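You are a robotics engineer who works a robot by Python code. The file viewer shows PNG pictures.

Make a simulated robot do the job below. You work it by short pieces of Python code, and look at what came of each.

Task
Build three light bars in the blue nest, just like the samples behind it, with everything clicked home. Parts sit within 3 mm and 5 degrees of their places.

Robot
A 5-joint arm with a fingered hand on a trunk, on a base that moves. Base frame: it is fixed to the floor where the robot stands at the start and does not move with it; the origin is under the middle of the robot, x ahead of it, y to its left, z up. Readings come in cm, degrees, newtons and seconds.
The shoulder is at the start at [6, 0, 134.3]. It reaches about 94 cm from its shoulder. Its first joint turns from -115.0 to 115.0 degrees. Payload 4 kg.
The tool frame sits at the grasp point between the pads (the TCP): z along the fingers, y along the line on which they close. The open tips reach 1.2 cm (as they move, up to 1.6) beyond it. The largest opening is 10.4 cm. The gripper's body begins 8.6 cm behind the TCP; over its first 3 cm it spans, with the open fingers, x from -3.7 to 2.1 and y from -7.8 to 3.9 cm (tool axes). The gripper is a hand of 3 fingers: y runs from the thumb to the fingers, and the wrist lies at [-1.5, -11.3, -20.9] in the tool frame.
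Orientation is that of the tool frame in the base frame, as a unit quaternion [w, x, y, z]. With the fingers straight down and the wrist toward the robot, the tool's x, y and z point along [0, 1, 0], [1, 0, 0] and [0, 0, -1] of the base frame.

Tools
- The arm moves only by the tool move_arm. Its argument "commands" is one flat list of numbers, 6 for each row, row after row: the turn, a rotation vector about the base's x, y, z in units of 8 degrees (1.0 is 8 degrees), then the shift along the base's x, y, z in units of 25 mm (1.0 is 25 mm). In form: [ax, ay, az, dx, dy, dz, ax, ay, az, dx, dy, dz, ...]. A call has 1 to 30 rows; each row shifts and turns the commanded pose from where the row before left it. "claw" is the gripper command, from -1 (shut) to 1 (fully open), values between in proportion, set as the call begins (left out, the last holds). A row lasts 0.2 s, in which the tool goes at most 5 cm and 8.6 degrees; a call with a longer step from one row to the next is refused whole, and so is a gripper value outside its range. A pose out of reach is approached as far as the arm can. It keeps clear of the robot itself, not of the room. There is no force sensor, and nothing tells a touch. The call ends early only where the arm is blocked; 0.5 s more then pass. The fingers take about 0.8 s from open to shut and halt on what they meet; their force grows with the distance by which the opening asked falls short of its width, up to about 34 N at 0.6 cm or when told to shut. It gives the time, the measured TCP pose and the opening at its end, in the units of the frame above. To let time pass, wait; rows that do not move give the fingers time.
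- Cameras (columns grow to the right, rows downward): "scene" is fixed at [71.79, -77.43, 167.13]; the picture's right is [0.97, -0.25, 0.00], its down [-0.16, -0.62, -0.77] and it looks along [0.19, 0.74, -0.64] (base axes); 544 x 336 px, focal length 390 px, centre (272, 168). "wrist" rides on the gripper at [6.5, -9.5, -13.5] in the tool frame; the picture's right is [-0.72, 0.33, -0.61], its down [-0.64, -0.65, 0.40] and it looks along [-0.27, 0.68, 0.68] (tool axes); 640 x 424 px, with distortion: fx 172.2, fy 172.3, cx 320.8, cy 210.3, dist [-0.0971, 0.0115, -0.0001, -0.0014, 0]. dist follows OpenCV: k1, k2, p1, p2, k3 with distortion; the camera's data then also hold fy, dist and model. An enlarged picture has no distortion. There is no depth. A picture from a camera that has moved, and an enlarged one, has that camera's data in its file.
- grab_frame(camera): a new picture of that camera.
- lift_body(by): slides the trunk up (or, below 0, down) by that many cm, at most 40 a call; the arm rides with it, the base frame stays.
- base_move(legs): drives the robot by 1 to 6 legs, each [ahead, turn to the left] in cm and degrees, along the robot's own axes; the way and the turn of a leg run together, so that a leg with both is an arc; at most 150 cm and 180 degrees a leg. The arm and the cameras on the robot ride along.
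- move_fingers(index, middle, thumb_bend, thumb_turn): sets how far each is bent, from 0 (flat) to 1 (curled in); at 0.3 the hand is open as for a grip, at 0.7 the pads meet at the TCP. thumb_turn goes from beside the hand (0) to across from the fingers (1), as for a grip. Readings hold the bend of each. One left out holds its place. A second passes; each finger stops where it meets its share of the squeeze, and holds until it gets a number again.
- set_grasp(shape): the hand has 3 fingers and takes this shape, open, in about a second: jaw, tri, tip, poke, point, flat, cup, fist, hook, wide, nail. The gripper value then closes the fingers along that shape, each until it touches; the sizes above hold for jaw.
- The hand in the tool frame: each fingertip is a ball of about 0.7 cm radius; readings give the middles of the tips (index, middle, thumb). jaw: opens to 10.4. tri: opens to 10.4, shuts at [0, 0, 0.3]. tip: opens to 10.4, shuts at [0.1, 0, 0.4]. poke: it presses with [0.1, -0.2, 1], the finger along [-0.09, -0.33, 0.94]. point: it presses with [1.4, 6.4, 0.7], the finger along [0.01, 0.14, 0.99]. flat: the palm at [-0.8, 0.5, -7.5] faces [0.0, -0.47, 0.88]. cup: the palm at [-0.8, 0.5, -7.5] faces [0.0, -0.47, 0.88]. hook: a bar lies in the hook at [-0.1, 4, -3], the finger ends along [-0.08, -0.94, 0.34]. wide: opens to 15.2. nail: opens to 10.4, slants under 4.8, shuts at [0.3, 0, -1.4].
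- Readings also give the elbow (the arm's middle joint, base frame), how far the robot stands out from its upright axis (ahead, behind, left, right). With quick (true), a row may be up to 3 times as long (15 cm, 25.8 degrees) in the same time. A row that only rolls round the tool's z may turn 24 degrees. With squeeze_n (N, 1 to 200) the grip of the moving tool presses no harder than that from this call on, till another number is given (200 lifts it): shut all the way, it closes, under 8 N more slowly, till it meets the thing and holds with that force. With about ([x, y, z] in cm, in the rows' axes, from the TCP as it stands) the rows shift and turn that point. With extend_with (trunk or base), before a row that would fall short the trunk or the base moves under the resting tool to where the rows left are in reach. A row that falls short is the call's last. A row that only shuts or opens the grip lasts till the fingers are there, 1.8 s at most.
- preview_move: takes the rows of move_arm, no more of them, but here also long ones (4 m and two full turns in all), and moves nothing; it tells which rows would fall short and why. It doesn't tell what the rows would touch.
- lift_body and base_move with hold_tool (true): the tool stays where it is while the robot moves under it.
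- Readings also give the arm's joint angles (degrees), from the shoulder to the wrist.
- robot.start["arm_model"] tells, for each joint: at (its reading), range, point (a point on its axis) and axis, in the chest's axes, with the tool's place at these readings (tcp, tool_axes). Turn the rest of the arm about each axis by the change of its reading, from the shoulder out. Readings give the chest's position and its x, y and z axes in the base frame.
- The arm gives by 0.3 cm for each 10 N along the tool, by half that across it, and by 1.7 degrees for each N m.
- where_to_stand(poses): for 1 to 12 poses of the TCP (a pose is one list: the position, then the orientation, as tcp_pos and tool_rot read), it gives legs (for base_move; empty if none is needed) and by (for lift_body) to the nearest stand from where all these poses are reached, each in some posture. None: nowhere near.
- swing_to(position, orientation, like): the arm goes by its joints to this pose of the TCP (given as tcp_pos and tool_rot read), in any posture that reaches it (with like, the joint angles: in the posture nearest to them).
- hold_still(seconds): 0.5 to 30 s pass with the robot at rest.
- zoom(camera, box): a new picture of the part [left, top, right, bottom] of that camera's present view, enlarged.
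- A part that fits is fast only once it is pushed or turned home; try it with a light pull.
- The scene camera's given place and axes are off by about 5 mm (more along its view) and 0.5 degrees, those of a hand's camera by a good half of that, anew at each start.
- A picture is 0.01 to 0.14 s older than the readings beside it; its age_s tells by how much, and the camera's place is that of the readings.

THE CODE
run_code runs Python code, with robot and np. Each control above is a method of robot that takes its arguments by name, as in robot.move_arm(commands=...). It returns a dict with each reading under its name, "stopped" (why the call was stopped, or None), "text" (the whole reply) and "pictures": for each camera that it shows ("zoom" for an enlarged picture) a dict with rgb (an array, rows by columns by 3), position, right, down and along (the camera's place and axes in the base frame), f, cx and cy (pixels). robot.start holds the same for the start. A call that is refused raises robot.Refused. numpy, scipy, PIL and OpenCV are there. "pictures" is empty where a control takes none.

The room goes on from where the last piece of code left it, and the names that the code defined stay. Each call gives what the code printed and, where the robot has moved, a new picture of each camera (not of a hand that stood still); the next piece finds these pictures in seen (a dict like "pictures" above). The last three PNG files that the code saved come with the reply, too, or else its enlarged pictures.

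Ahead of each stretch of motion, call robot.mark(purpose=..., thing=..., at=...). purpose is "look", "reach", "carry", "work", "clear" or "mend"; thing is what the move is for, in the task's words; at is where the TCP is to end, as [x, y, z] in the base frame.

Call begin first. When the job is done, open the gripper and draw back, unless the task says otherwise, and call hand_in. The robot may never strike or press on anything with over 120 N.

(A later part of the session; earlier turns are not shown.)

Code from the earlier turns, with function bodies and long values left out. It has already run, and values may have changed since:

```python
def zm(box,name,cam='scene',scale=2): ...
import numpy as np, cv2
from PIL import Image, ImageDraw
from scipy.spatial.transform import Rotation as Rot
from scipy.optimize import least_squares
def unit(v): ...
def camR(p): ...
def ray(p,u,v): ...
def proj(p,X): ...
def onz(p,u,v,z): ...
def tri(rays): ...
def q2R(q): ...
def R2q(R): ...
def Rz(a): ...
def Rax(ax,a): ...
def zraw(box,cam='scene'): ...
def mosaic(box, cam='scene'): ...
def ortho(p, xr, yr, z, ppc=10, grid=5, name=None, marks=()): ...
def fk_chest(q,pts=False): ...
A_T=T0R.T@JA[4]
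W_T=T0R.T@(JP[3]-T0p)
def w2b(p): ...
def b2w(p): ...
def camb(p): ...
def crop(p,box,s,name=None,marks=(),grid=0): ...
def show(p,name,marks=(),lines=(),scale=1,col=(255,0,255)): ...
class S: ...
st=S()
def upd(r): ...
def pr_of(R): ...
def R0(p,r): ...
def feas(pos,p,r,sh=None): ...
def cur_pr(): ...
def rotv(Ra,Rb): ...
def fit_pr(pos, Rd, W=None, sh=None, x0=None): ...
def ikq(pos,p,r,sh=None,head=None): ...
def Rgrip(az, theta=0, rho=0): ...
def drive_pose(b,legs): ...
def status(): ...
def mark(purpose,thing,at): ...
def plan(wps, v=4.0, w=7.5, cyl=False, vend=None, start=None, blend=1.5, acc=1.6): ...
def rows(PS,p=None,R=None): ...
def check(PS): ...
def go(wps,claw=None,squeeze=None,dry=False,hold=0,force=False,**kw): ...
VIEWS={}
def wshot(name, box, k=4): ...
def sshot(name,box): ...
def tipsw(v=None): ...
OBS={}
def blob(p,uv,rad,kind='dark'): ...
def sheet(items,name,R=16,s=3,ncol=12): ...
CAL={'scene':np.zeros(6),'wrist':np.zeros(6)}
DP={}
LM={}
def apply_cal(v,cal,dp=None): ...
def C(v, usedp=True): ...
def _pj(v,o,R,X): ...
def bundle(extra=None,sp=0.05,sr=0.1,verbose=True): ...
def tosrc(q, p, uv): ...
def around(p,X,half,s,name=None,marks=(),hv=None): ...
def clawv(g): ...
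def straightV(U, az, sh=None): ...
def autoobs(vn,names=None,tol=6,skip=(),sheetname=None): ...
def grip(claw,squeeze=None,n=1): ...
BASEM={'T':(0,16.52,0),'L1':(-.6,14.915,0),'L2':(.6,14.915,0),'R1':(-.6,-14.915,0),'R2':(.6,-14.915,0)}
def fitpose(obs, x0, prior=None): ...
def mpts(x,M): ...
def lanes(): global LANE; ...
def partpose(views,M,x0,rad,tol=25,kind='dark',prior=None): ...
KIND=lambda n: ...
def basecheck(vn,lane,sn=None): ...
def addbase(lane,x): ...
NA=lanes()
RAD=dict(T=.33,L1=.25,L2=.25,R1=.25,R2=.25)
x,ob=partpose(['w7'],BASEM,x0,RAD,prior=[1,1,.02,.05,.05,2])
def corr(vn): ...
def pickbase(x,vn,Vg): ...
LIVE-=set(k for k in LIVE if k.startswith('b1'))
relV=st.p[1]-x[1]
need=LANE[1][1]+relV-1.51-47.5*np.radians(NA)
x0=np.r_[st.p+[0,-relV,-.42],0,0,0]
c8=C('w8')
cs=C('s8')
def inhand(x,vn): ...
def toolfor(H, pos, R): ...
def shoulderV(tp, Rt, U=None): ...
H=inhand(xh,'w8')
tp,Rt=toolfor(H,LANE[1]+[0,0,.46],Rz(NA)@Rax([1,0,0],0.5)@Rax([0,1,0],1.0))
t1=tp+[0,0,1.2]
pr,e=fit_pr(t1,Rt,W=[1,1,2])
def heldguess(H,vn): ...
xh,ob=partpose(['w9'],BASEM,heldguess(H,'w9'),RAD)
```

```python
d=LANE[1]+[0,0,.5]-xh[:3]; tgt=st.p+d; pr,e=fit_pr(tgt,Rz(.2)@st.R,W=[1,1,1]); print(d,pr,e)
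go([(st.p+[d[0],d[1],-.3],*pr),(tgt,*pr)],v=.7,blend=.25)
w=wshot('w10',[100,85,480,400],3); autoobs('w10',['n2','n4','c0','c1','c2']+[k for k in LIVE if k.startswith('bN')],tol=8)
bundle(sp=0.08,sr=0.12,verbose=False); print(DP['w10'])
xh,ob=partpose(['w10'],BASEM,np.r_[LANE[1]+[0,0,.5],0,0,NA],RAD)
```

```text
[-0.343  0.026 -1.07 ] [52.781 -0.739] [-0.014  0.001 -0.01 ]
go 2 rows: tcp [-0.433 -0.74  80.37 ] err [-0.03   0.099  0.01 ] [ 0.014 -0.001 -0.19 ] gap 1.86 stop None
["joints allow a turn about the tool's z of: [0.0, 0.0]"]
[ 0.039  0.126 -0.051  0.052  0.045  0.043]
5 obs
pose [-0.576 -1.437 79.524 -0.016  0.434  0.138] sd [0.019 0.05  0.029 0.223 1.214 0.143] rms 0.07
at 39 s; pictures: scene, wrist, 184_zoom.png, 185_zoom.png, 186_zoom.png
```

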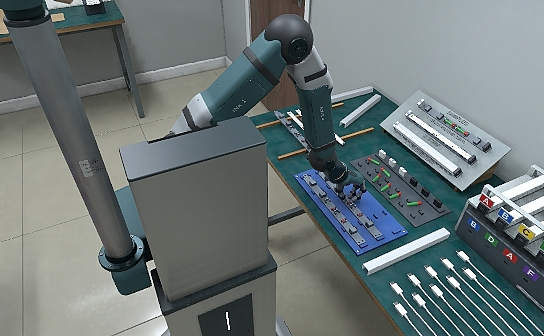

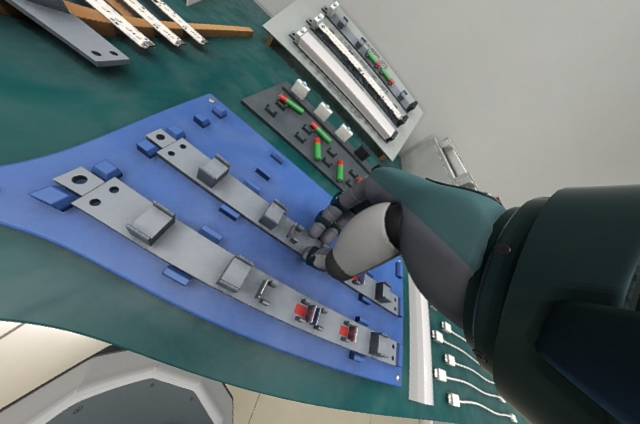

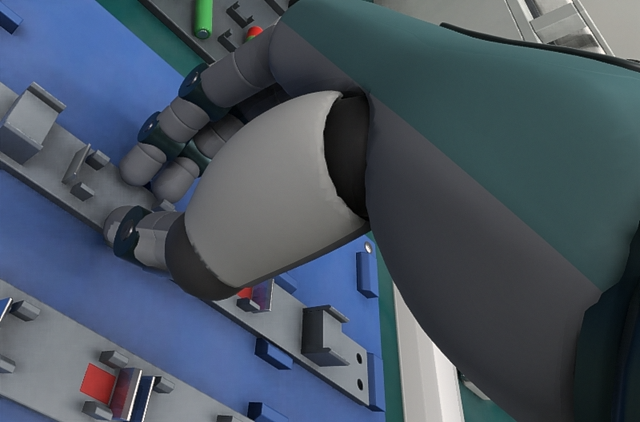

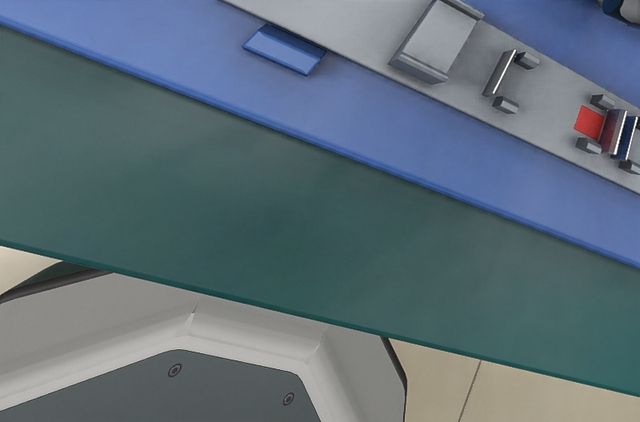

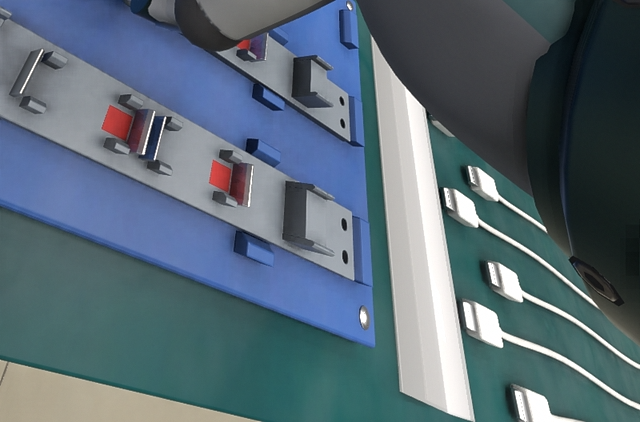

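```python
def dummy(): Image.new('RGB',(8,8)).save('a.png')
mark('clear','light bar base',[2.4,-.8,84])
grip(clawv(3.6))
go([(st.p+[0,0,2.0],53,0),(np.array([2.4,st.p[1],83.8]),53,0)],v=2.5,blend=1)
mark('reach','light bar base',[2.4,39.7,80])
upd(robot.base_move(legs=[[39.7-1.51-.25-st.sh[1],0]])); status()
w=wshot('w11',[100,110,480,410],3)
s11=sshot('s11',[240,100,415,260])
x1,ob=partpose(['s11'],BASEM,np.r_[LANE[1]+[0,0,.46],0,0,NA],RAD,prior=[1,1,.03,.1,.1,2]); addbase(1,x1)
print(autoobs('s11',[k for k in LIVE if k.startswith('bN')]))
print(autoobs('w11',['g0','g1','g2','n1']+[k for k in LIVE if k.startswith('bN') and 'R' not in k],sheetname='a.png'))
bundle(sp=0.08,sr=0.12,verbose=False); print(DP['w11'])
x0=np.r_[np.mean([LM['b2'+k] for k in('L1','L2','R1','R2')],0),0,0,.27]; print(x0)
x,ob=partpose(['w11'],BASEM,x0,RAD,prior=[1,1,.02,.05,.05,2])
```

```text
grip: tcp [-0.437 -0.759 80.35 ] gap 3.54 tips [[0.64, 2.46, 0.4], [-1.06, 2.46, 0.43], [-0.06, -2.66, 0.33]] None t 40.2
go 3 rows: tcp [ 2.019 -0.718 83.72 ] err [-0.381  0.041 -0.08 ] [-0.333  0.042  0.154] gap 3.56 stop None
["joints allow a turn about the tool's z of: [0.0, 0.0]"]
tcp [ 2.428 35.826 83.85 ] pr [52.8 -0.4] q [ 93.5  37.6 123.2 -18.   -0.4] gap 3.56 base [-47.874  31.616  89.63 ] sh [-47.917  37.882 112.388] t 43.8 stopped None
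5 obs
pose [-0.472 -1.361 79.459 -0.01  -0.     0.201] sd [0.026 0.028 0.029 0.067 0.1   0.067] rms 0.07
['bN1L1', 'bN1R2', 'bN1T', 'bN1L2', 'bN0R1', 'bN0R2', 'bN0L1', 'bN0L2', 'bN0T', 'bN1R1']
['g0', 'g1', 'g2', 'n1', 'bN1L1', 'bN1T', 'bN1L2', 'bN0L1', 'bN0L2', 'bN0T']
[ 0.057 -0.089 -0.028 -0.051  0.     0.037]
[ 2.289 38.642 79.75   0.     0.     0.27 ]
2 obs
pose [ 2.457 38.503 79.75  -0.     0.     0.427] sd [0.37  0.038 0.02  0.05  0.05  1.42 ] rms 0.08
at 44 s; pictures: scene, wrist, a.png
```

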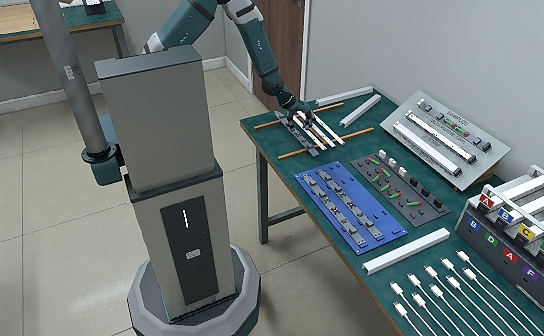

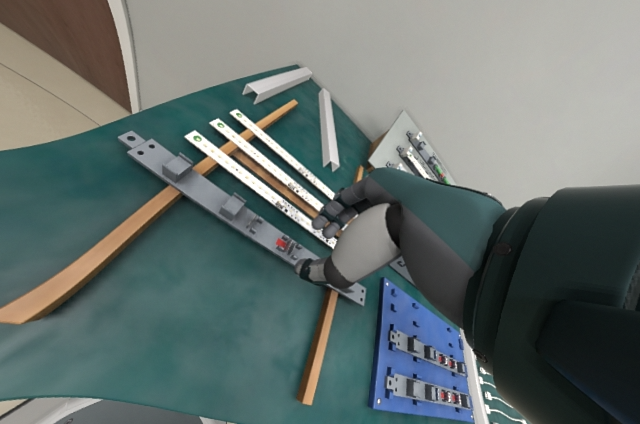

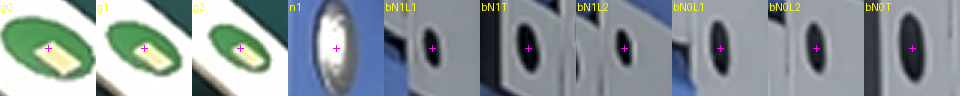

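```python
w=wshot('w11b',[100,115,206,185],4); w['pose']='w11'
x,ob=partpose(['w11','w11b','s11'],BASEM,x0,RAD,prior=[1,1,.02,.05,.05,2],tol=12)
Vg=39.6; tgt=np.array([x[0]-(Vg-x[1])*np.radians(x[5]),Vg,x[2]+0.25])-corr('w11'); pr,e=fit_pr(tgt,Rgrip(x[5]),W=[2,2,1]); print(tgt,pr,e)
go([(tgt+[0,0,2.2],*pr),(tgt,*pr,1.0)],v=1.8,blend=.7)
dummy()
```

```text
7 obs
pose [ 2.454 38.495 79.745  0.001  0.     0.441] sd [0.015 0.019 0.013 0.042 0.05  0.061] rms 0.13
[ 2.389 39.689 80.023] [52.999 -0.056] [-0.022 -0.    -0.06 ]
go 5 rows: tcp [ 2.453 39.635 80.18 ] err [ 0.064 -0.054  0.157] [ 0.006 -0.161  0.117] gap 3.56 stop None
["joints allow a turn about the tool's z of: [0.0, 0.0]"]
at 45 s; pictures: scene, wrist, a.png
```

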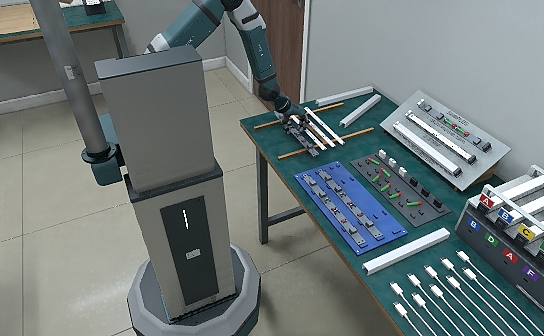

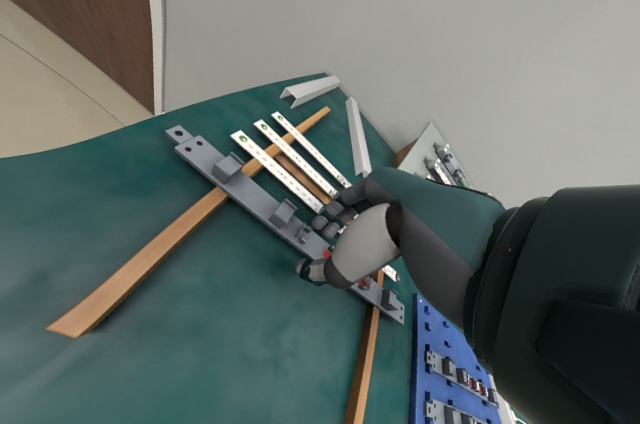

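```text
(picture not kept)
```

```python
lib11=r'''
def locate(vn,sp=0.09,sr=0.12,verbose=True):
    pose=VIEWS[vn].get('pose',vn)
    ob=[(VIEWS[v],LM[n],uv,s) for (v,n),(uv,s) in OBS.items() if VIEWS[v].get('pose',v)==pose and n in LM and VIEWS[v]['cam']=='wrist']
    def res(dp):
        r=[dp/[sp,sp,sp,sr,sr,sr]]
        for v,X,uv,s in ob:
            o,R=apply_cal(v,CAL['wrist'],dp); r.append((_pj(v,o,R,X)-uv)/s)
        return np.concatenate(r)
    s=least_squares(res,np.zeros(6),loss='soft_l1',f_scale=2.5); DP[pose]=s.x
    sd=np.sqrt(np.diag(np.linalg.inv(s.jac.T@s.jac)))
    if verbose: print('locate',pose,len(ob),'pts dp',s.x,'sd',sd[:3],'rms',np.sqrt(np.mean(s.fun[6:]**2)).round(2) if ob else None)
    return s.x
NV=[20]
def look(box=(100,85,480,400),k=3,skip=(),tol=7,sheetname=None):
    NV[0]+=1; vn='w%d'%NV[0]; wshot(vn,list(box),k)
    autoobs(vn,sorted(LIVE),tol=tol,skip=skip,sheetname=sheetname); locate(vn)
    c=C(vn); bad=[n for (v,n),(uv,s) in OBS.items() if v==vn and np.hypot(*(proj(c,LM[n])-uv))>2.2]
    for n in bad: del OBS[vn,n]
    if bad: print('dropped',bad); locate(vn)
    return vn
'''
open('lib11.py','w').write(lib11); exec(lib11)
LIVE-=set(k for k in LIVE if k.startswith('b2'))
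vn=look((130,95,480,424)); print(C(vn)['tp'])
x,ob=partpose([vn],BASEM,x,RAD,prior=[1,1,.02,.05,.05,2],tol=12); dummy()
```

```text
locate w21 10 pts dp [ 0.017  0.016 -0.04   0.013  0.007 -0.028] sd [0.024 0.023 0.017] rms 0.19
[ 2.47 39.65 80.14]
5 obs
pose [ 2.448 38.479 79.739  0.006 -0.     0.435] sd [0.01  0.014 0.012 0.048 0.05  0.052] rms 0.13
at 45 s; pictures: a.png
```

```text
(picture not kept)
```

```python
def rel(d,claw=None,squeeze=None,hold=0,n=1):
    # small straight shift, orientation kept feasible
    p,r=cur_pr(); Ra=feas(st.p,p,r)[0]; c=[]; q=st.p
    for k in range(1,n+1):
        q2=st.p+np.array(d,float)*k/n; Rb=feas(q2,p,r)[0]; c+=rows([(q2,Rb)],q,Ra); q,Ra=q2,Rb
    a={}
    if claw is not None: a['claw']=float(claw)
    if squeeze is not None: a['squeeze_n']=float(squeeze)
    p0=st.p.copy(); upd(robot.move_arm(commands=c+[0.]*6*hold,**a)); print('rel: tcp',st.p,'moved',st.p-p0,'gap',st.gap,st.r['stopped'])
rel([0,0,-.17],claw=-1,squeeze=15,hold=4); print(st.tips)
relV=C(vn)['tp'][1]-x[1]
mark('carry','light bar base',[5.3,-.2,80.4])
go([(st.p+[0,0,1.5],*pr),(np.array([4.9,st.p[1],82.6]),*pr)],v=1.8,blend=.7)
vn=look((130,95,480,424)); H=(np.array([-relV,0,.25]),st.R.T@Rz(x[5]))
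xh,ob=partpose([vn],BASEM,heldguess(H,vn),RAD,tol=40); show(C(vn),'a.png',list(mpts(xh,BASEM).values()),scale=.6)
```

```text
rel: tcp [ 2.336 39.556 79.94 ] moved [-0.118 -0.079 -0.24 ] gap 2.13 None
[[ 0.65  1.61  0.43]
 [-1.1   1.75  0.3 ]
 [-0.05 -1.99  0.23]]
go 3 rows: tcp [ 4.881 39.538 82.65 ] err [-0.019 -0.018  0.05 ] [-0.155 -0.146  0.221] gap 2.1 stop None
["joints allow a turn about the tool's z of: [0.0, 0.0]"]
locate w22 6 pts dp [-0.064 -0.044 -0.051 -0.043  0.06  -0.018] sd [0.028 0.028 0.022] rms 0.22
4 obs
pose [ 4.735 38.384 82.42  -1.171  0.51   0.766] sd [0.022 0.058 0.036 0.233 1.597 0.166] rms 0.1
at 48 s; pictures: scene, wrist, a.png
```

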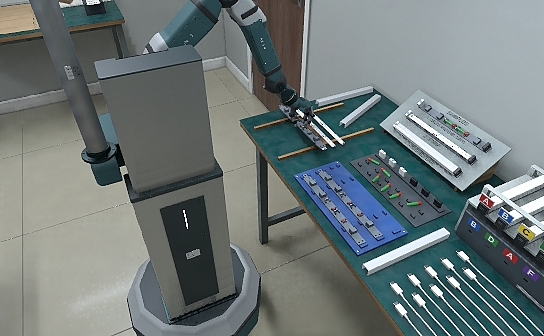

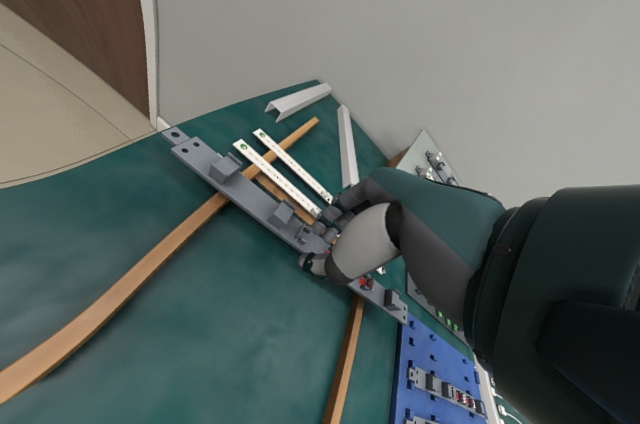

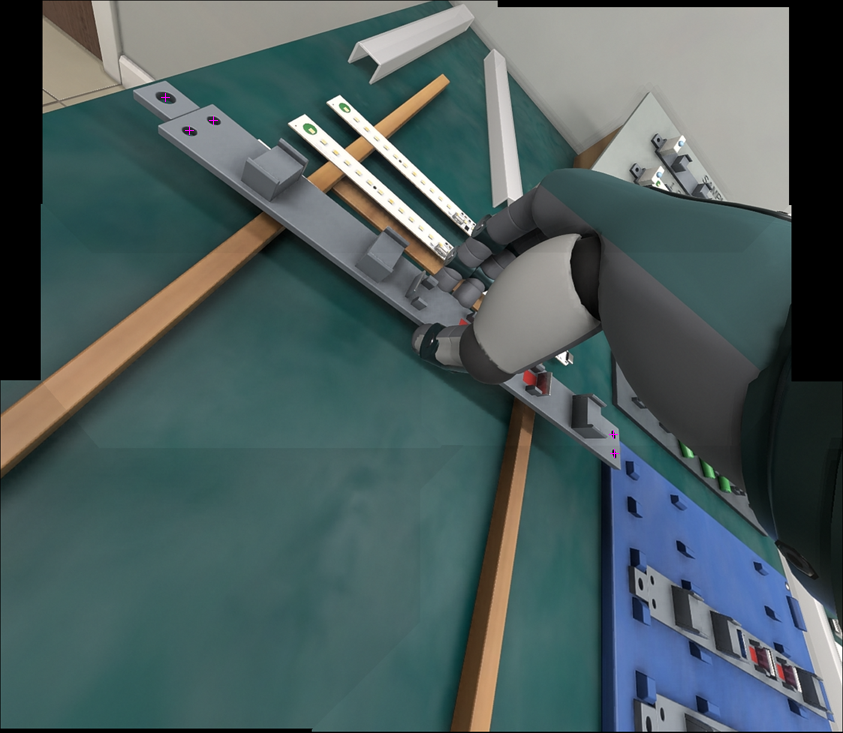

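```python
H=inhand(xh,vn); tp,Rt=toolfor(H,LANE[2]+[0,0,1.9],Rz(NA)@Rax([1,0,0],-0.3)@Rax([0,1,0],0.3))
upd(robot.base_move(legs=[[shoulderV(tp,Rt)-st.sh[1],0]])); status()
pr,e=fit_pr(tp,Rt,W=[1,1,2]); print(tp,pr,e)
go([(tp,*pr)],v=1.2)
vn=look(); xh,ob=partpose([vn],BASEM,heldguess(H,vn),RAD,tol=40); print(LANE[2],C(vn)['tp']); show(C(vn),'a.png',list(mpts(xh,BASEM).values()),scale=.6)
```

```text
tcp [ 4.662 -0.756 82.54 ] pr [52.9 -0.1] q [ 89.2  41.6 117.7 -16.4  -0.1] gap 2.1 base [-48.372  -8.847  89.53 ] sh [-48.029  -2.649 112.348] t 50.2 stopped None
[ 5.418 -0.278 81.095] [52.696  1.153] [0.063 0.001 0.011]
go 2 rows: tcp [ 5.242 -0.198 81.1  ] err [-0.175  0.08   0.005] [ 0.153 -0.031 -0.158] gap 2.1 stop None
["joints allow a turn about the tool's z of: [0.0, 0.0]"]
locate w23 8 pts dp [-0.012  0.05  -0.179  0.088 -0.088 -0.03 ] sd [0.005 0.015 0.01 ] rms 0.47
5 obs
pose [ 5.199 -1.369 80.858  0.092  0.378  0.198] sd [0.02  0.055 0.029 0.232 1.165 0.161] rms 0.08
[ 5.325 -1.385 79.   ] [ 5.23  -0.149 80.921]
at 51 s; pictures: scene, wrist, a.png
```

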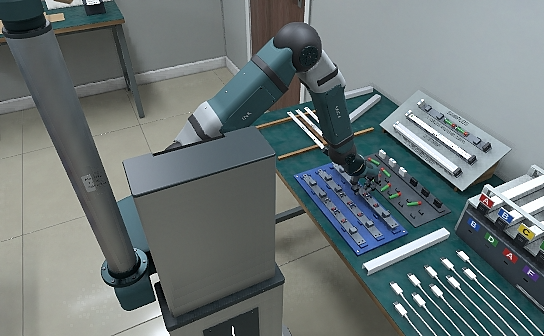

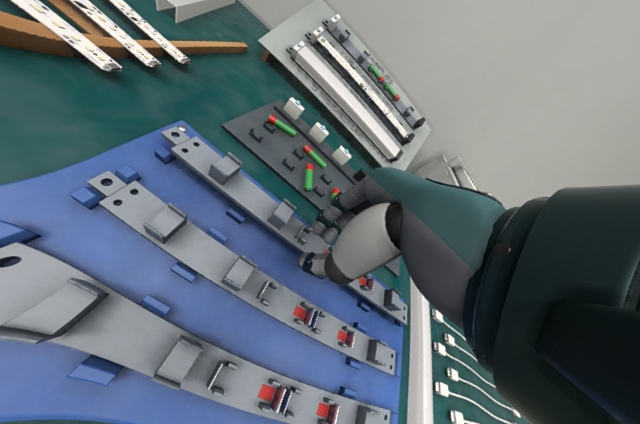

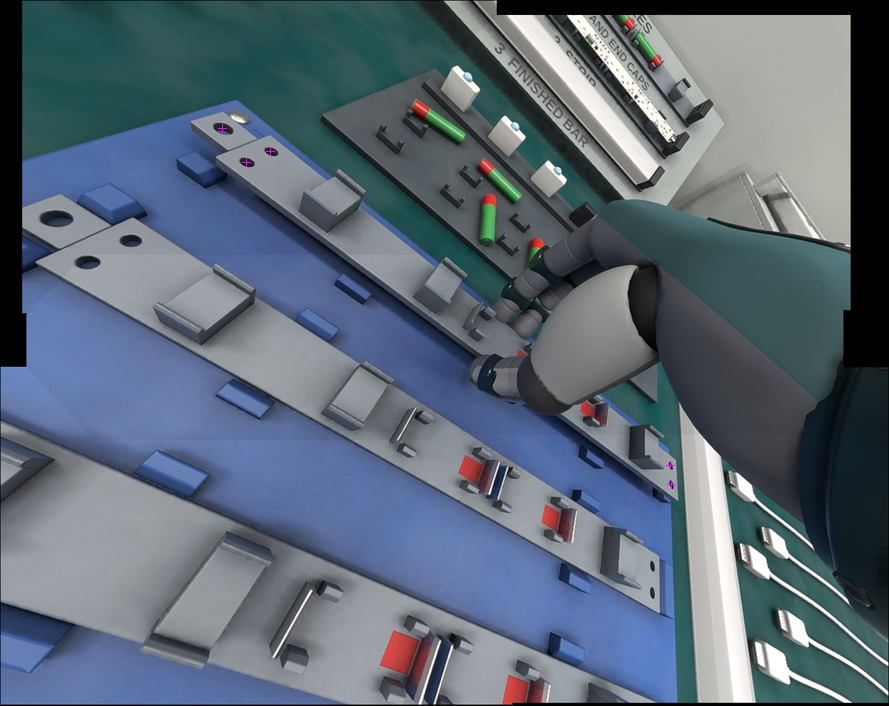

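```python
rel([0.12,0,-.58],n=2)
mark('clear','light bar base',[5.3,-.2,84])
grip(clawv(3.6))
vn=look(); x2,ob=partpose([vn],BASEM,np.r_[LANE[2]+[0,0,.46],0,0,NA],RAD); print(C(vn)['tp']); show(C(vn),'a.png',list(mpts(x2,BASEM).values()),scale=.6)
```

```text
rel: tcp [ 5.401 -0.271 80.61 ] moved [ 0.159 -0.072 -0.49 ] gap 2.1 None
grip: tcp [ 5.389 -0.279 80.64 ] gap 3.46 tips [[0.52, 2.59, 0.31], [-1.05, 2.55, 0.46], [-0.05, -2.58, 0.3]] None t 52.7
locate w24 5 pts dp [-0.186 -0.051  0.005  0.018  0.    -0.057] sd [0.026 0.03  0.027] rms 0.19
5 obs
pose [ 5.278 -1.368 79.516  0.056  0.054  0.156] sd [0.021 0.058 0.031 0.258 1.251 0.167] rms 0.09
[ 5.203 -0.33  80.645]
at 53 s; pictures: scene, wrist, a.png
```

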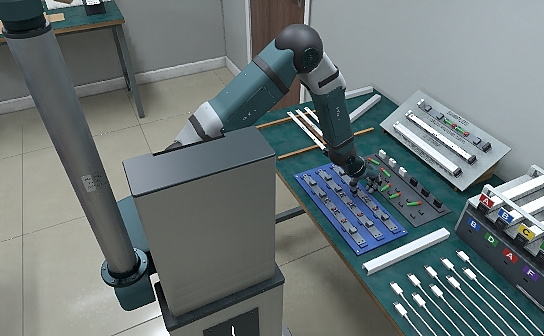

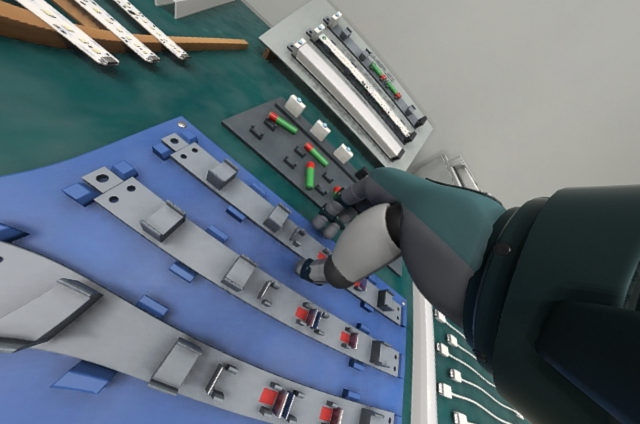

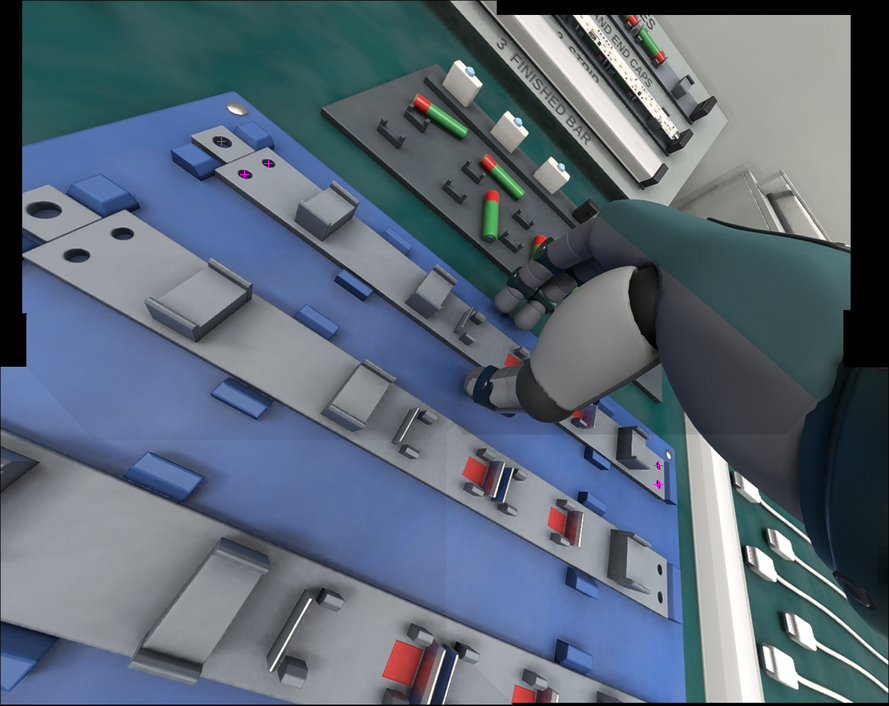

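```python
addbase(2,x2); autoobs(vn,[k for k in LIVE if k.startswith('bN2')])
w=wshot('w24b',[225,85,385,215],6); w['pose']=vn
s12=sshot('s12',[345,140,460,235])
bundle(sp=0.09,sr=0.12)
cw=C('w24b'); cs=C('s0')
show(cw,'a.png',scale=1.3)
qt=crop(cs,[690,390,1130,760],3,'b.png')
```

```text
scene [ 0.044 -0.112 -0.598 -0.257  0.044  0.087] [0.243 0.196 0.256 0.085 0.122 0.072]
wrist [-0.183  0.279  0.245  0.046 -0.035  0.188] [0.109 0.098 0.106 0.11  0.075 0.071]
lm sd [0.106 0.117 0.12 ]
  w0 [-0.007  0.014  0.01  -0.047 -0.03   0.056]
  w1 [-0.016  0.009 -0.023  0.032  0.053 -0.005]
  w10 [ 0.067  0.137 -0.036  0.047  0.043  0.044]
  w11 [ 0.068 -0.084 -0.01  -0.041 -0.01   0.053]
  w2 [-0.02  -0.015 -0.013  0.024 -0.028  0.01 ]
  w21 [ 0.028  0.022 -0.022  0.017 -0.006 -0.01 ]
  w22 [-0.054 -0.037 -0.031 -0.039  0.038 -0.002]
  w23 [ 0.001  0.035 -0.112 -0.004 -0.005 -0.032]
  w24 [-0.155 -0.05   0.02   0.018 -0.006 -0.05 ]
  w4 [-0.007  0.026  0.077  0.022 -0.049 -0.019]
  w5 [-0.043 -0.049 -0.045 -0.013  0.045 -0.054]
  w6 [ 0.085  0.012  0.037 -0.017 -0.05  -0.018]
  w7 [ 0.005  0.072  0.092  0.017 -0.03   0.038]
  w8 [ 0.097 -0.098  0.006 -0.005 -0.015 -0.045]
  w9 [-0.024 -0.022  0.03  -0.037  0.048 -0.006]
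rms px 0.17090235377552707
   w1t tip0 [-1.138  3.732]
   w1u tip2 [-4.153 -3.638]
   s1 tip0 [4.339 0.467]
   s1 tip1 [0.064 2.443]
   s1 tip2 [-0.438 -0.512]
at 53 s; pictures: a.png, b.png
```

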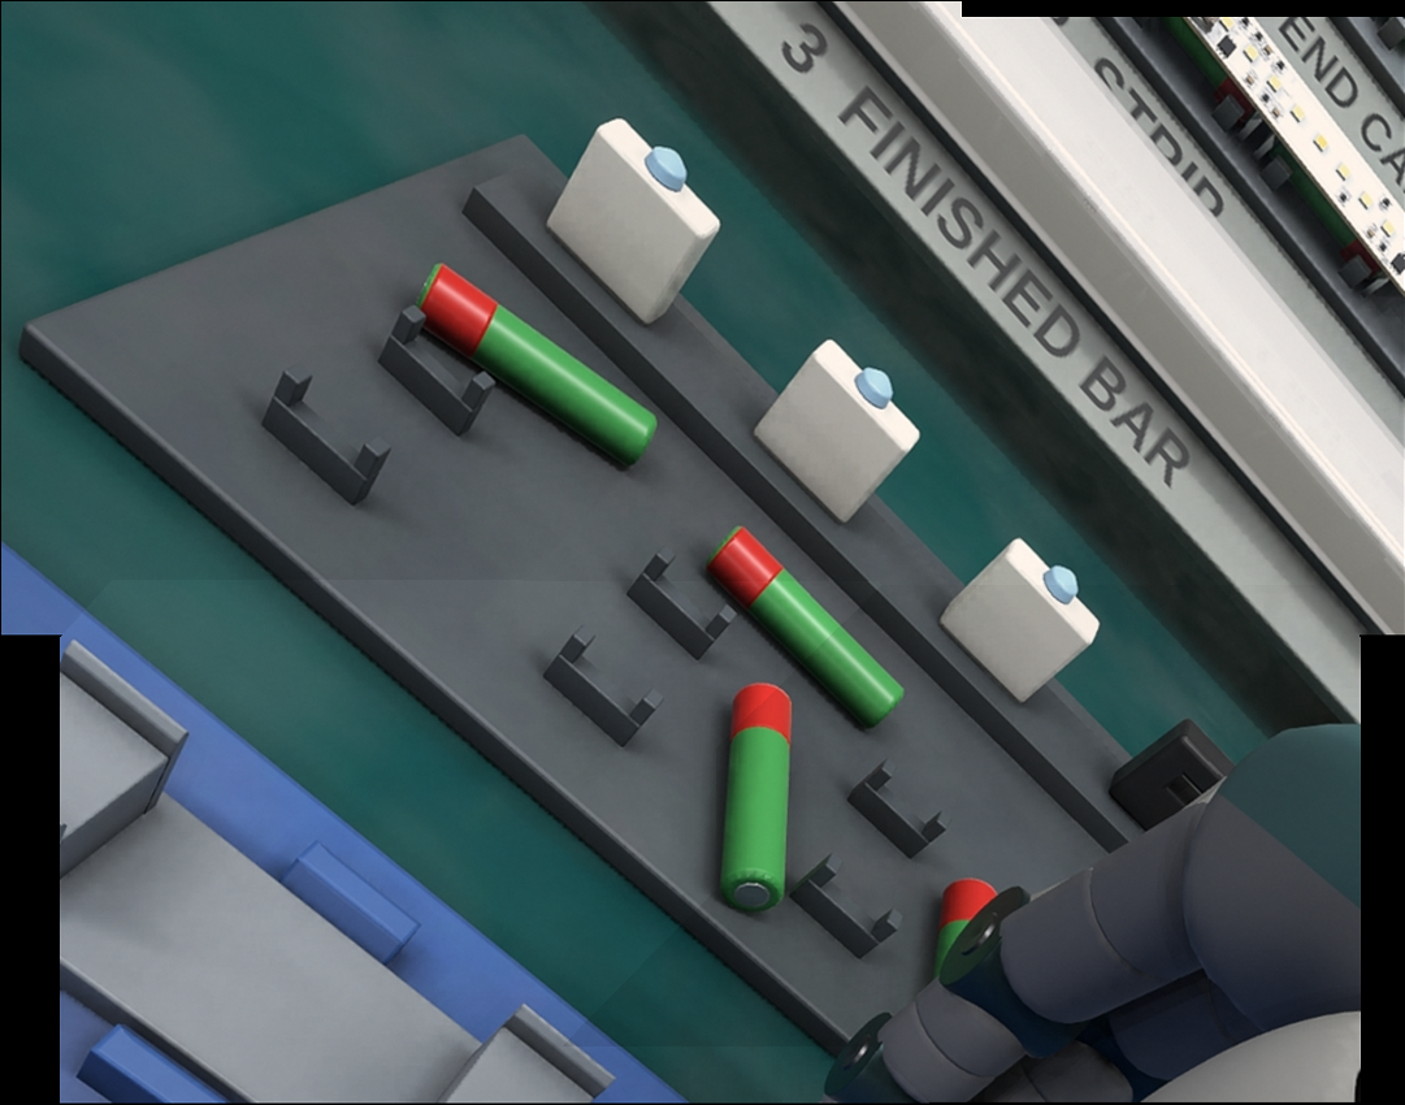

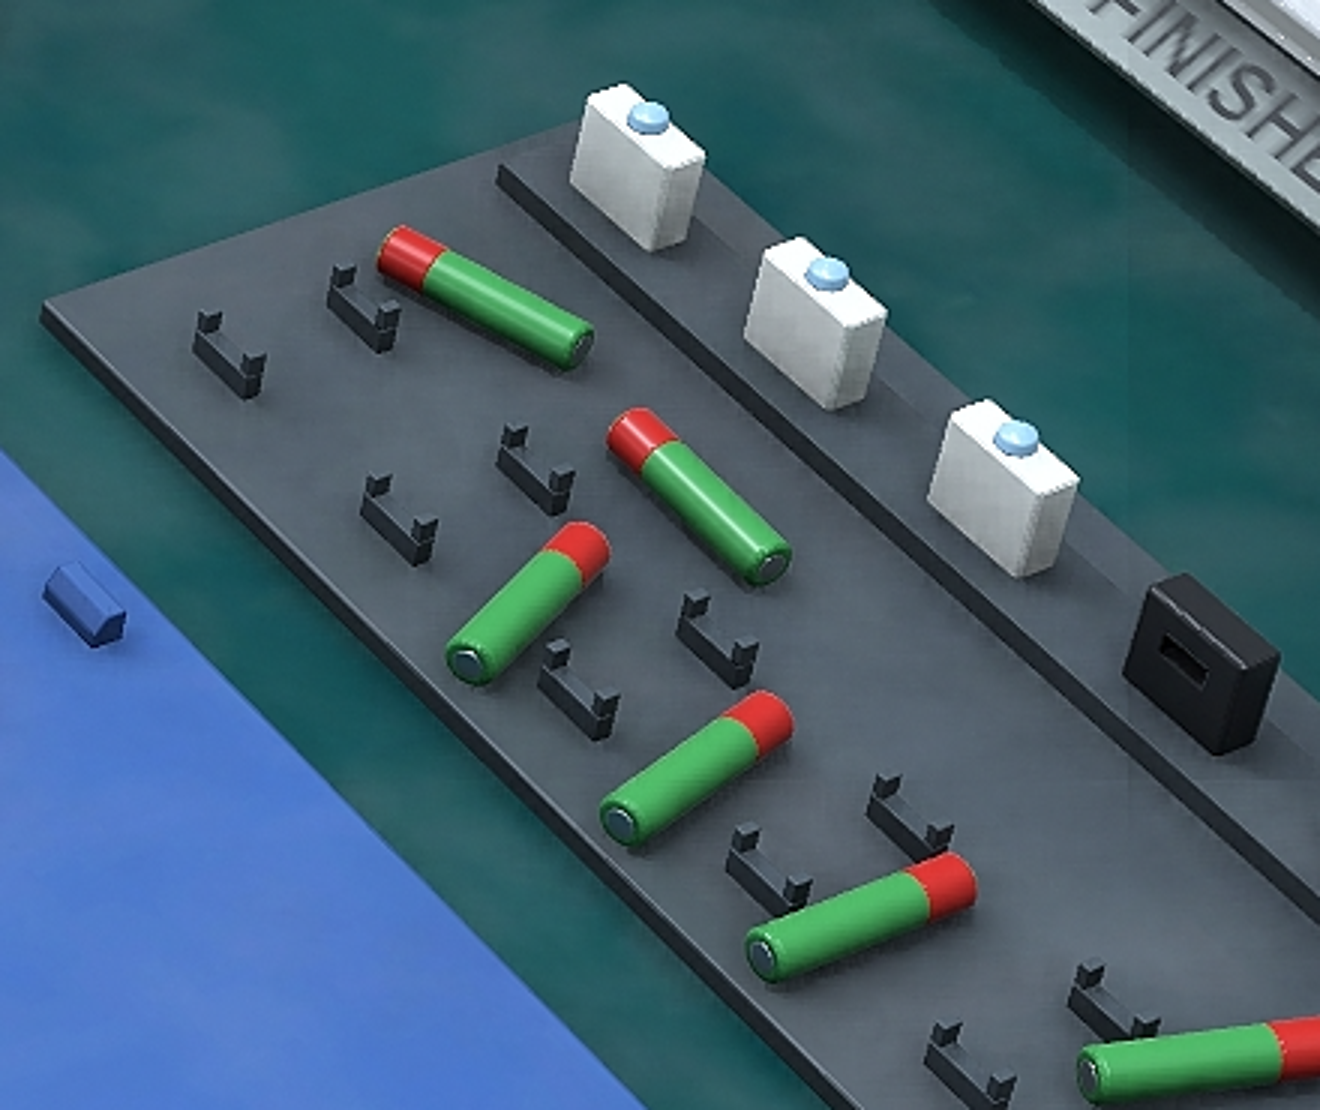

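```python
def T2(a,b): return tri([ray(cw,*((np.array(a)+.5)/1.3-.5)),ray(qt,*b)])
for n,a,b in (('tray',(27,328),(46,303)),('capBL',(549,224),(571,180)),('capBR',(646,322),(652,250)),('capTL',(603,126),(588,96)),('capTR',(719,224),(704,152)),('capTLb',(622,118),(625,84)),('rail',(474,188),(501,165)),('cradleBR',(355,503),(247,398)),('cradleBL',(262,424),(192,347)),('cradleTop',(295,372),(209,313)),('cell3end',(752,893),(466,661))):
    print(n,*T2(a,b))
lib12=r'''
def cellmask(rgb):
    a=rgb.astype(int); g=(a[...,1]-np.maximum(a[...,0],a[...,2])>22)&(a[...,1]>60); r=(a[...,0]-np.maximum(a[...,1],a[...,2])>45)
    m=cv2.morphologyEx((g|r).astype(np.uint8),cv2.MORPH_CLOSE,np.ones((5,5),np.uint8)); return m,r
def findcells(c,z,xr=(11,24),yr=(-16,18),ppc=20):
    im=np.array(ortho(c,xr,yr,z,ppc=ppc,grid=0)); m,r=cellmask(im); n,lab,s,cen=cv2.connectedComponentsWithStats(m); out=[]
    for i in range(1,n):
        if s[i,4]<2.5*ppc*ppc: continue
        hull=cv2.convexHull(np.argwhere(lab==i)[:,::-1].astype(np.int32)); mm=np.zeros_like(m); cv2.fillConvexPoly(mm,hull,1)
        ij=np.argwhere(mm>0); P=np.c_[xr[1]-ij[:,0]/ppc,yr[1]-ij[:,1]/ppc]; rr=r[ij[:,0],ij[:,1]]; c0=P.mean(0)
        # direction from the long straight sides
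        (cx,cy),(w,h),an=cv2.minAreaRect(hull); d=np.array([np.cos(np.radians(an)),np.sin(np.radians(an))]) if w>h else np.array([-np.sin(np.radians(an)),np.cos(np.radians(an))])
        d=np.array([-d[1],-d[0]])
        if rr.any() and (P[rr].mean(0)-c0)@d<0: d=-d
        out.append((np.r_[c0,z],np.degrees(np.arctan2(d[1],d[0])),max(w,h)/ppc,min(w,h)/ppc))
    return sorted(out,key=lambda o:-o[0][1])
'''
open('lib12.py','w').write(lib12); exec(lib12)
for z in (78.9,79.0):
    print(z)
    for o in findcells(C('s0'),z): print(' s',o)
    for o in findcells(cw,z): print(' w',o)
dummy()
```

```text
tray [12.02  15.607 78.571] [0.013, 0.013]
capBL [22.989 13.43  79.437] [0.016, 0.016]
capBR [23.095 10.988 79.38 ] [0.014, 0.014]
capTL [22.887 13.385 81.631] [0.01, 0.01]
capTR [23.868 10.992 81.541] [0.041, 0.041]
capTLb [23.846 13.432 81.573] [0.012, 0.012]
rail [22.259 14.678 79.221] [0.014, 0.014]
cradleBR [13.735 11.331 78.731] [0.016, 0.016]
cradleBL [13.573 12.956 78.831] [0.04, 0.04]
cradleTop [13.792 12.892 79.742] [0.025, 0.025]
cell3end [12.468  2.877 79.275] [0.008, 0.008]
78.9
 s (array([19.696, 11.828, 78.9  ]), np.float64(109.65382385253906), 4.705345916748047, 1.4765167236328125)
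 s (array([19.697,  5.252, 78.9  ]), np.float64(88.89829385280609), 4.868330001831055, 1.3526345252990724)
 s (array([14.962,  4.107, 78.9  ]), np.float64(23.198593139648445), 5.094689559936524, 1.10953950881958)
 s (array([14.9  , -0.931, 78.9  ]), np.float64(14.036239624023438), 5.178135681152344, 1.1520440101623535)
 s (array([15.086, -5.334, 78.9  ]), np.float64(3.508354649267438e-15), 5.0, 1.25)
 s (array([ 18.195, -10.805,  78.9  ]), np.float64(-16.966148376464844), 4.913698959350586, 1.3228567123413086)
 w (array([20.049, 11.545, 78.9  ]), np.float64(108.75864410400392), 4.682596588134766, 1.755303955078125)
 w (array([20.02 ,  4.798, 78.9  ]), np.float64(87.95459151268005), 4.6684516906738285, 1.8291906356811523)
 w (array([15.15 ,  3.732, 78.9  ]), np.float64(23.085136413574222), 5.227727890014648, 1.2418962478637696)
79.0
 s (array([19.6 , 11.74, 79.  ]), np.float64(110.05609130859376), 4.697531509399414, 1.4910431861877442)
 s (array([19.602,  5.159, 79.   ]), np.float64(89.11859595775606), 4.865577316284179, 1.3536858558654785)
 s (array([14.863,  4.02 , 79.   ]), np.float64(23.198593139648445), 5.114385604858398, 1.1095394134521483)
 s (array([14.844, -0.998, 79.   ]), np.float64(14.237281799316413), 5.095982360839844, 1.1493989944458007)
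 s (array([15.007, -5.404, 79.   ]), np.float64(3.508354649267438e-15), 5.0, 1.2)
 s (array([ 18.123, -10.874,  79.   ]), np.float64(-16.189205169677734), 4.893119049072266, 1.3212505340576173)
 w (array([19.89, 11.5 , 79.  ]), np.float64(108.77803039550783), 4.651494979858398, 1.7420618057250976)
 w (array([19.86 ,  4.802, 79.   ]), np.float64(90.00000000000001), 4.6, 1.8)
 w (array([15.023,  3.747, 79.   ]), np.float64(23.085136413574222), 5.181731414794922, 1.235110092163086)
at 53 s; pictures: a.png
```

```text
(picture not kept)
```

```python
g=robot.grab_frame(camera='scene')['pictures']['scene']; g=camb(g); g['cam']='scene'; gs=C(g)
def rray(uv,b):
    o,d=ray(gs,*uv); R=Rz(b[2]); return R.T@(o-[b[0],b[1],0]),R.T@d
A=(-48.276,33.898,90.33); B=(-47.899,-6.525,90.23)
for n,a,b in (('ring',(98,150),(127,260)),('topFL',(95,58),(122,154)),('topFR',(190,42),(251,119)),('topRR',(198,58),(271,146)),('topRL',(99,76),(131,184)),('collarRR',(221,167),(281,267)),('bracket',(97,181),(122,302))):
    print(n,tri([rray(a,A),rray(b,B)]))
print(onz(gs,256,275,28)); 
r=robot.grab_frame(camera='wrist')['pictures']['wrist']
Image.fromarray(VIEWS['w2']['rgb'][900:1435,0:900]).save('a.png')
z=zm([90,100,330,336],'b.png',scale=2)
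Image.fromarray(robot.start['pictures']['wrist']['rgb'][200:424,220:560]).resize((1360,896),Image.BICUBIC).save('c.png')
```

```text
ring (array([ -6.395,  17.151, 101.708]), [0.083, 0.083])
topFL (array([ -6.039,  11.459, 126.777]), [0.472, 0.472])
topFR (array([ -3.35 , -12.582, 125.215]), [0.264, 0.264])
topRR (array([-12.677, -12.009, 124.935]), [0.1, 0.1])
topRL (array([-11.701,  11.686, 124.803]), [0.317, 0.317])
collarRR (array([-13.82 , -14.274,  89.486]), [0.141, 0.141])
bracket (array([-10.632,  20.166,  94.906]), [0.244, 0.244])
[-24.159  19.258  28.   ]
at 53 s; pictures: a.png, b.png, c.png
```

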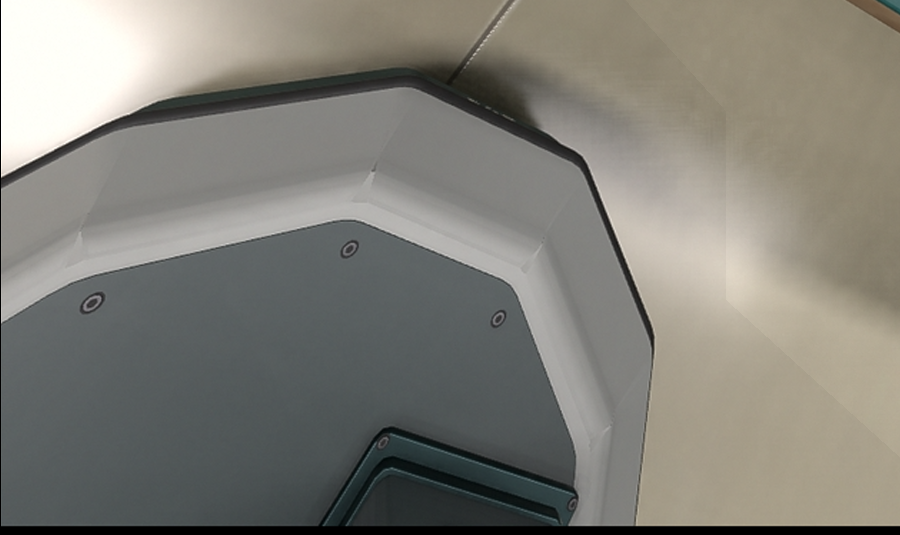

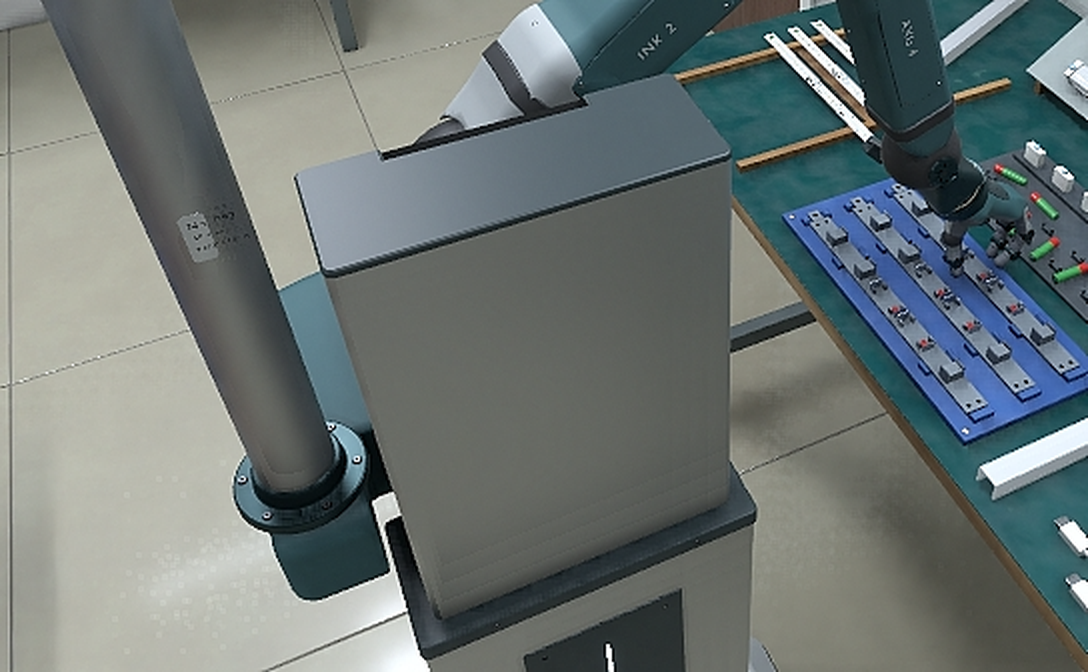

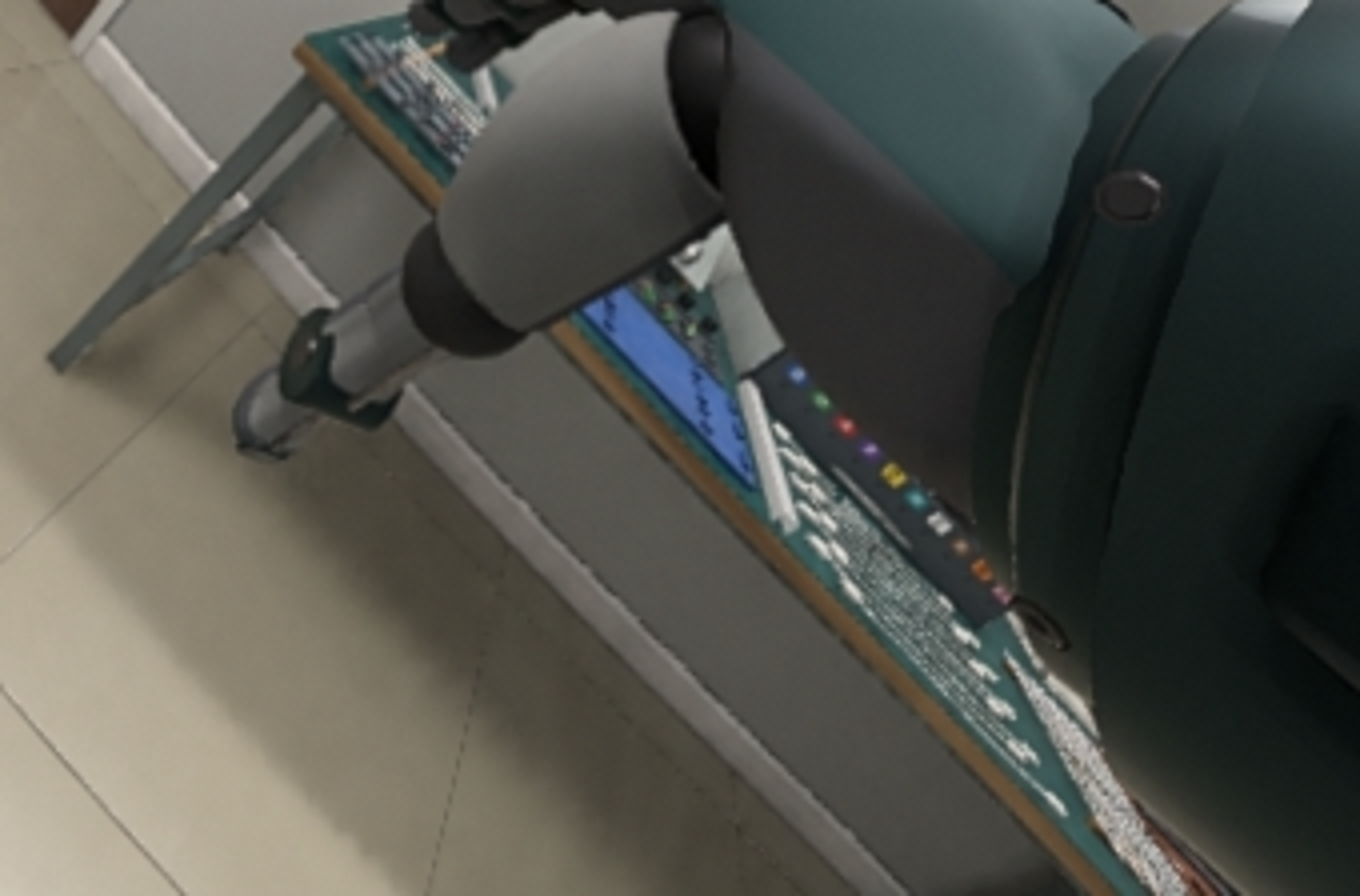

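```python
def floorview(c):
    xr=(-110,30); yr=(-170,110); ppc=2.2
    xs=np.arange(xr[1],xr[0],-1/ppc); ys=np.arange(yr[1],yr[0],-1/ppc); Y,X=np.meshgrid(ys,xs); P=np.stack([X,Y,0*X],-1)
    cc=(P-c['position'])@camR(c); ok=(cc[...,2]>0)&(np.hypot(cc[...,0],cc[...,1])<2.6*cc[...,2])
    im=np.array(ortho(c,xr,yr,0,ppc=ppc,grid=20)); im[~ok]//=4; return im
ims=[floorview(camb(robot.start['pictures']['wrist'])),floorview(C('w2')),floorview(C('w4')),floorview(C('w1'))]
Image.fromarray(np.vstack([np.hstack(ims[:2]),np.hstack(ims[2:])])).save('a.png')
```

```text
at 53 s; pictures: a.png
```

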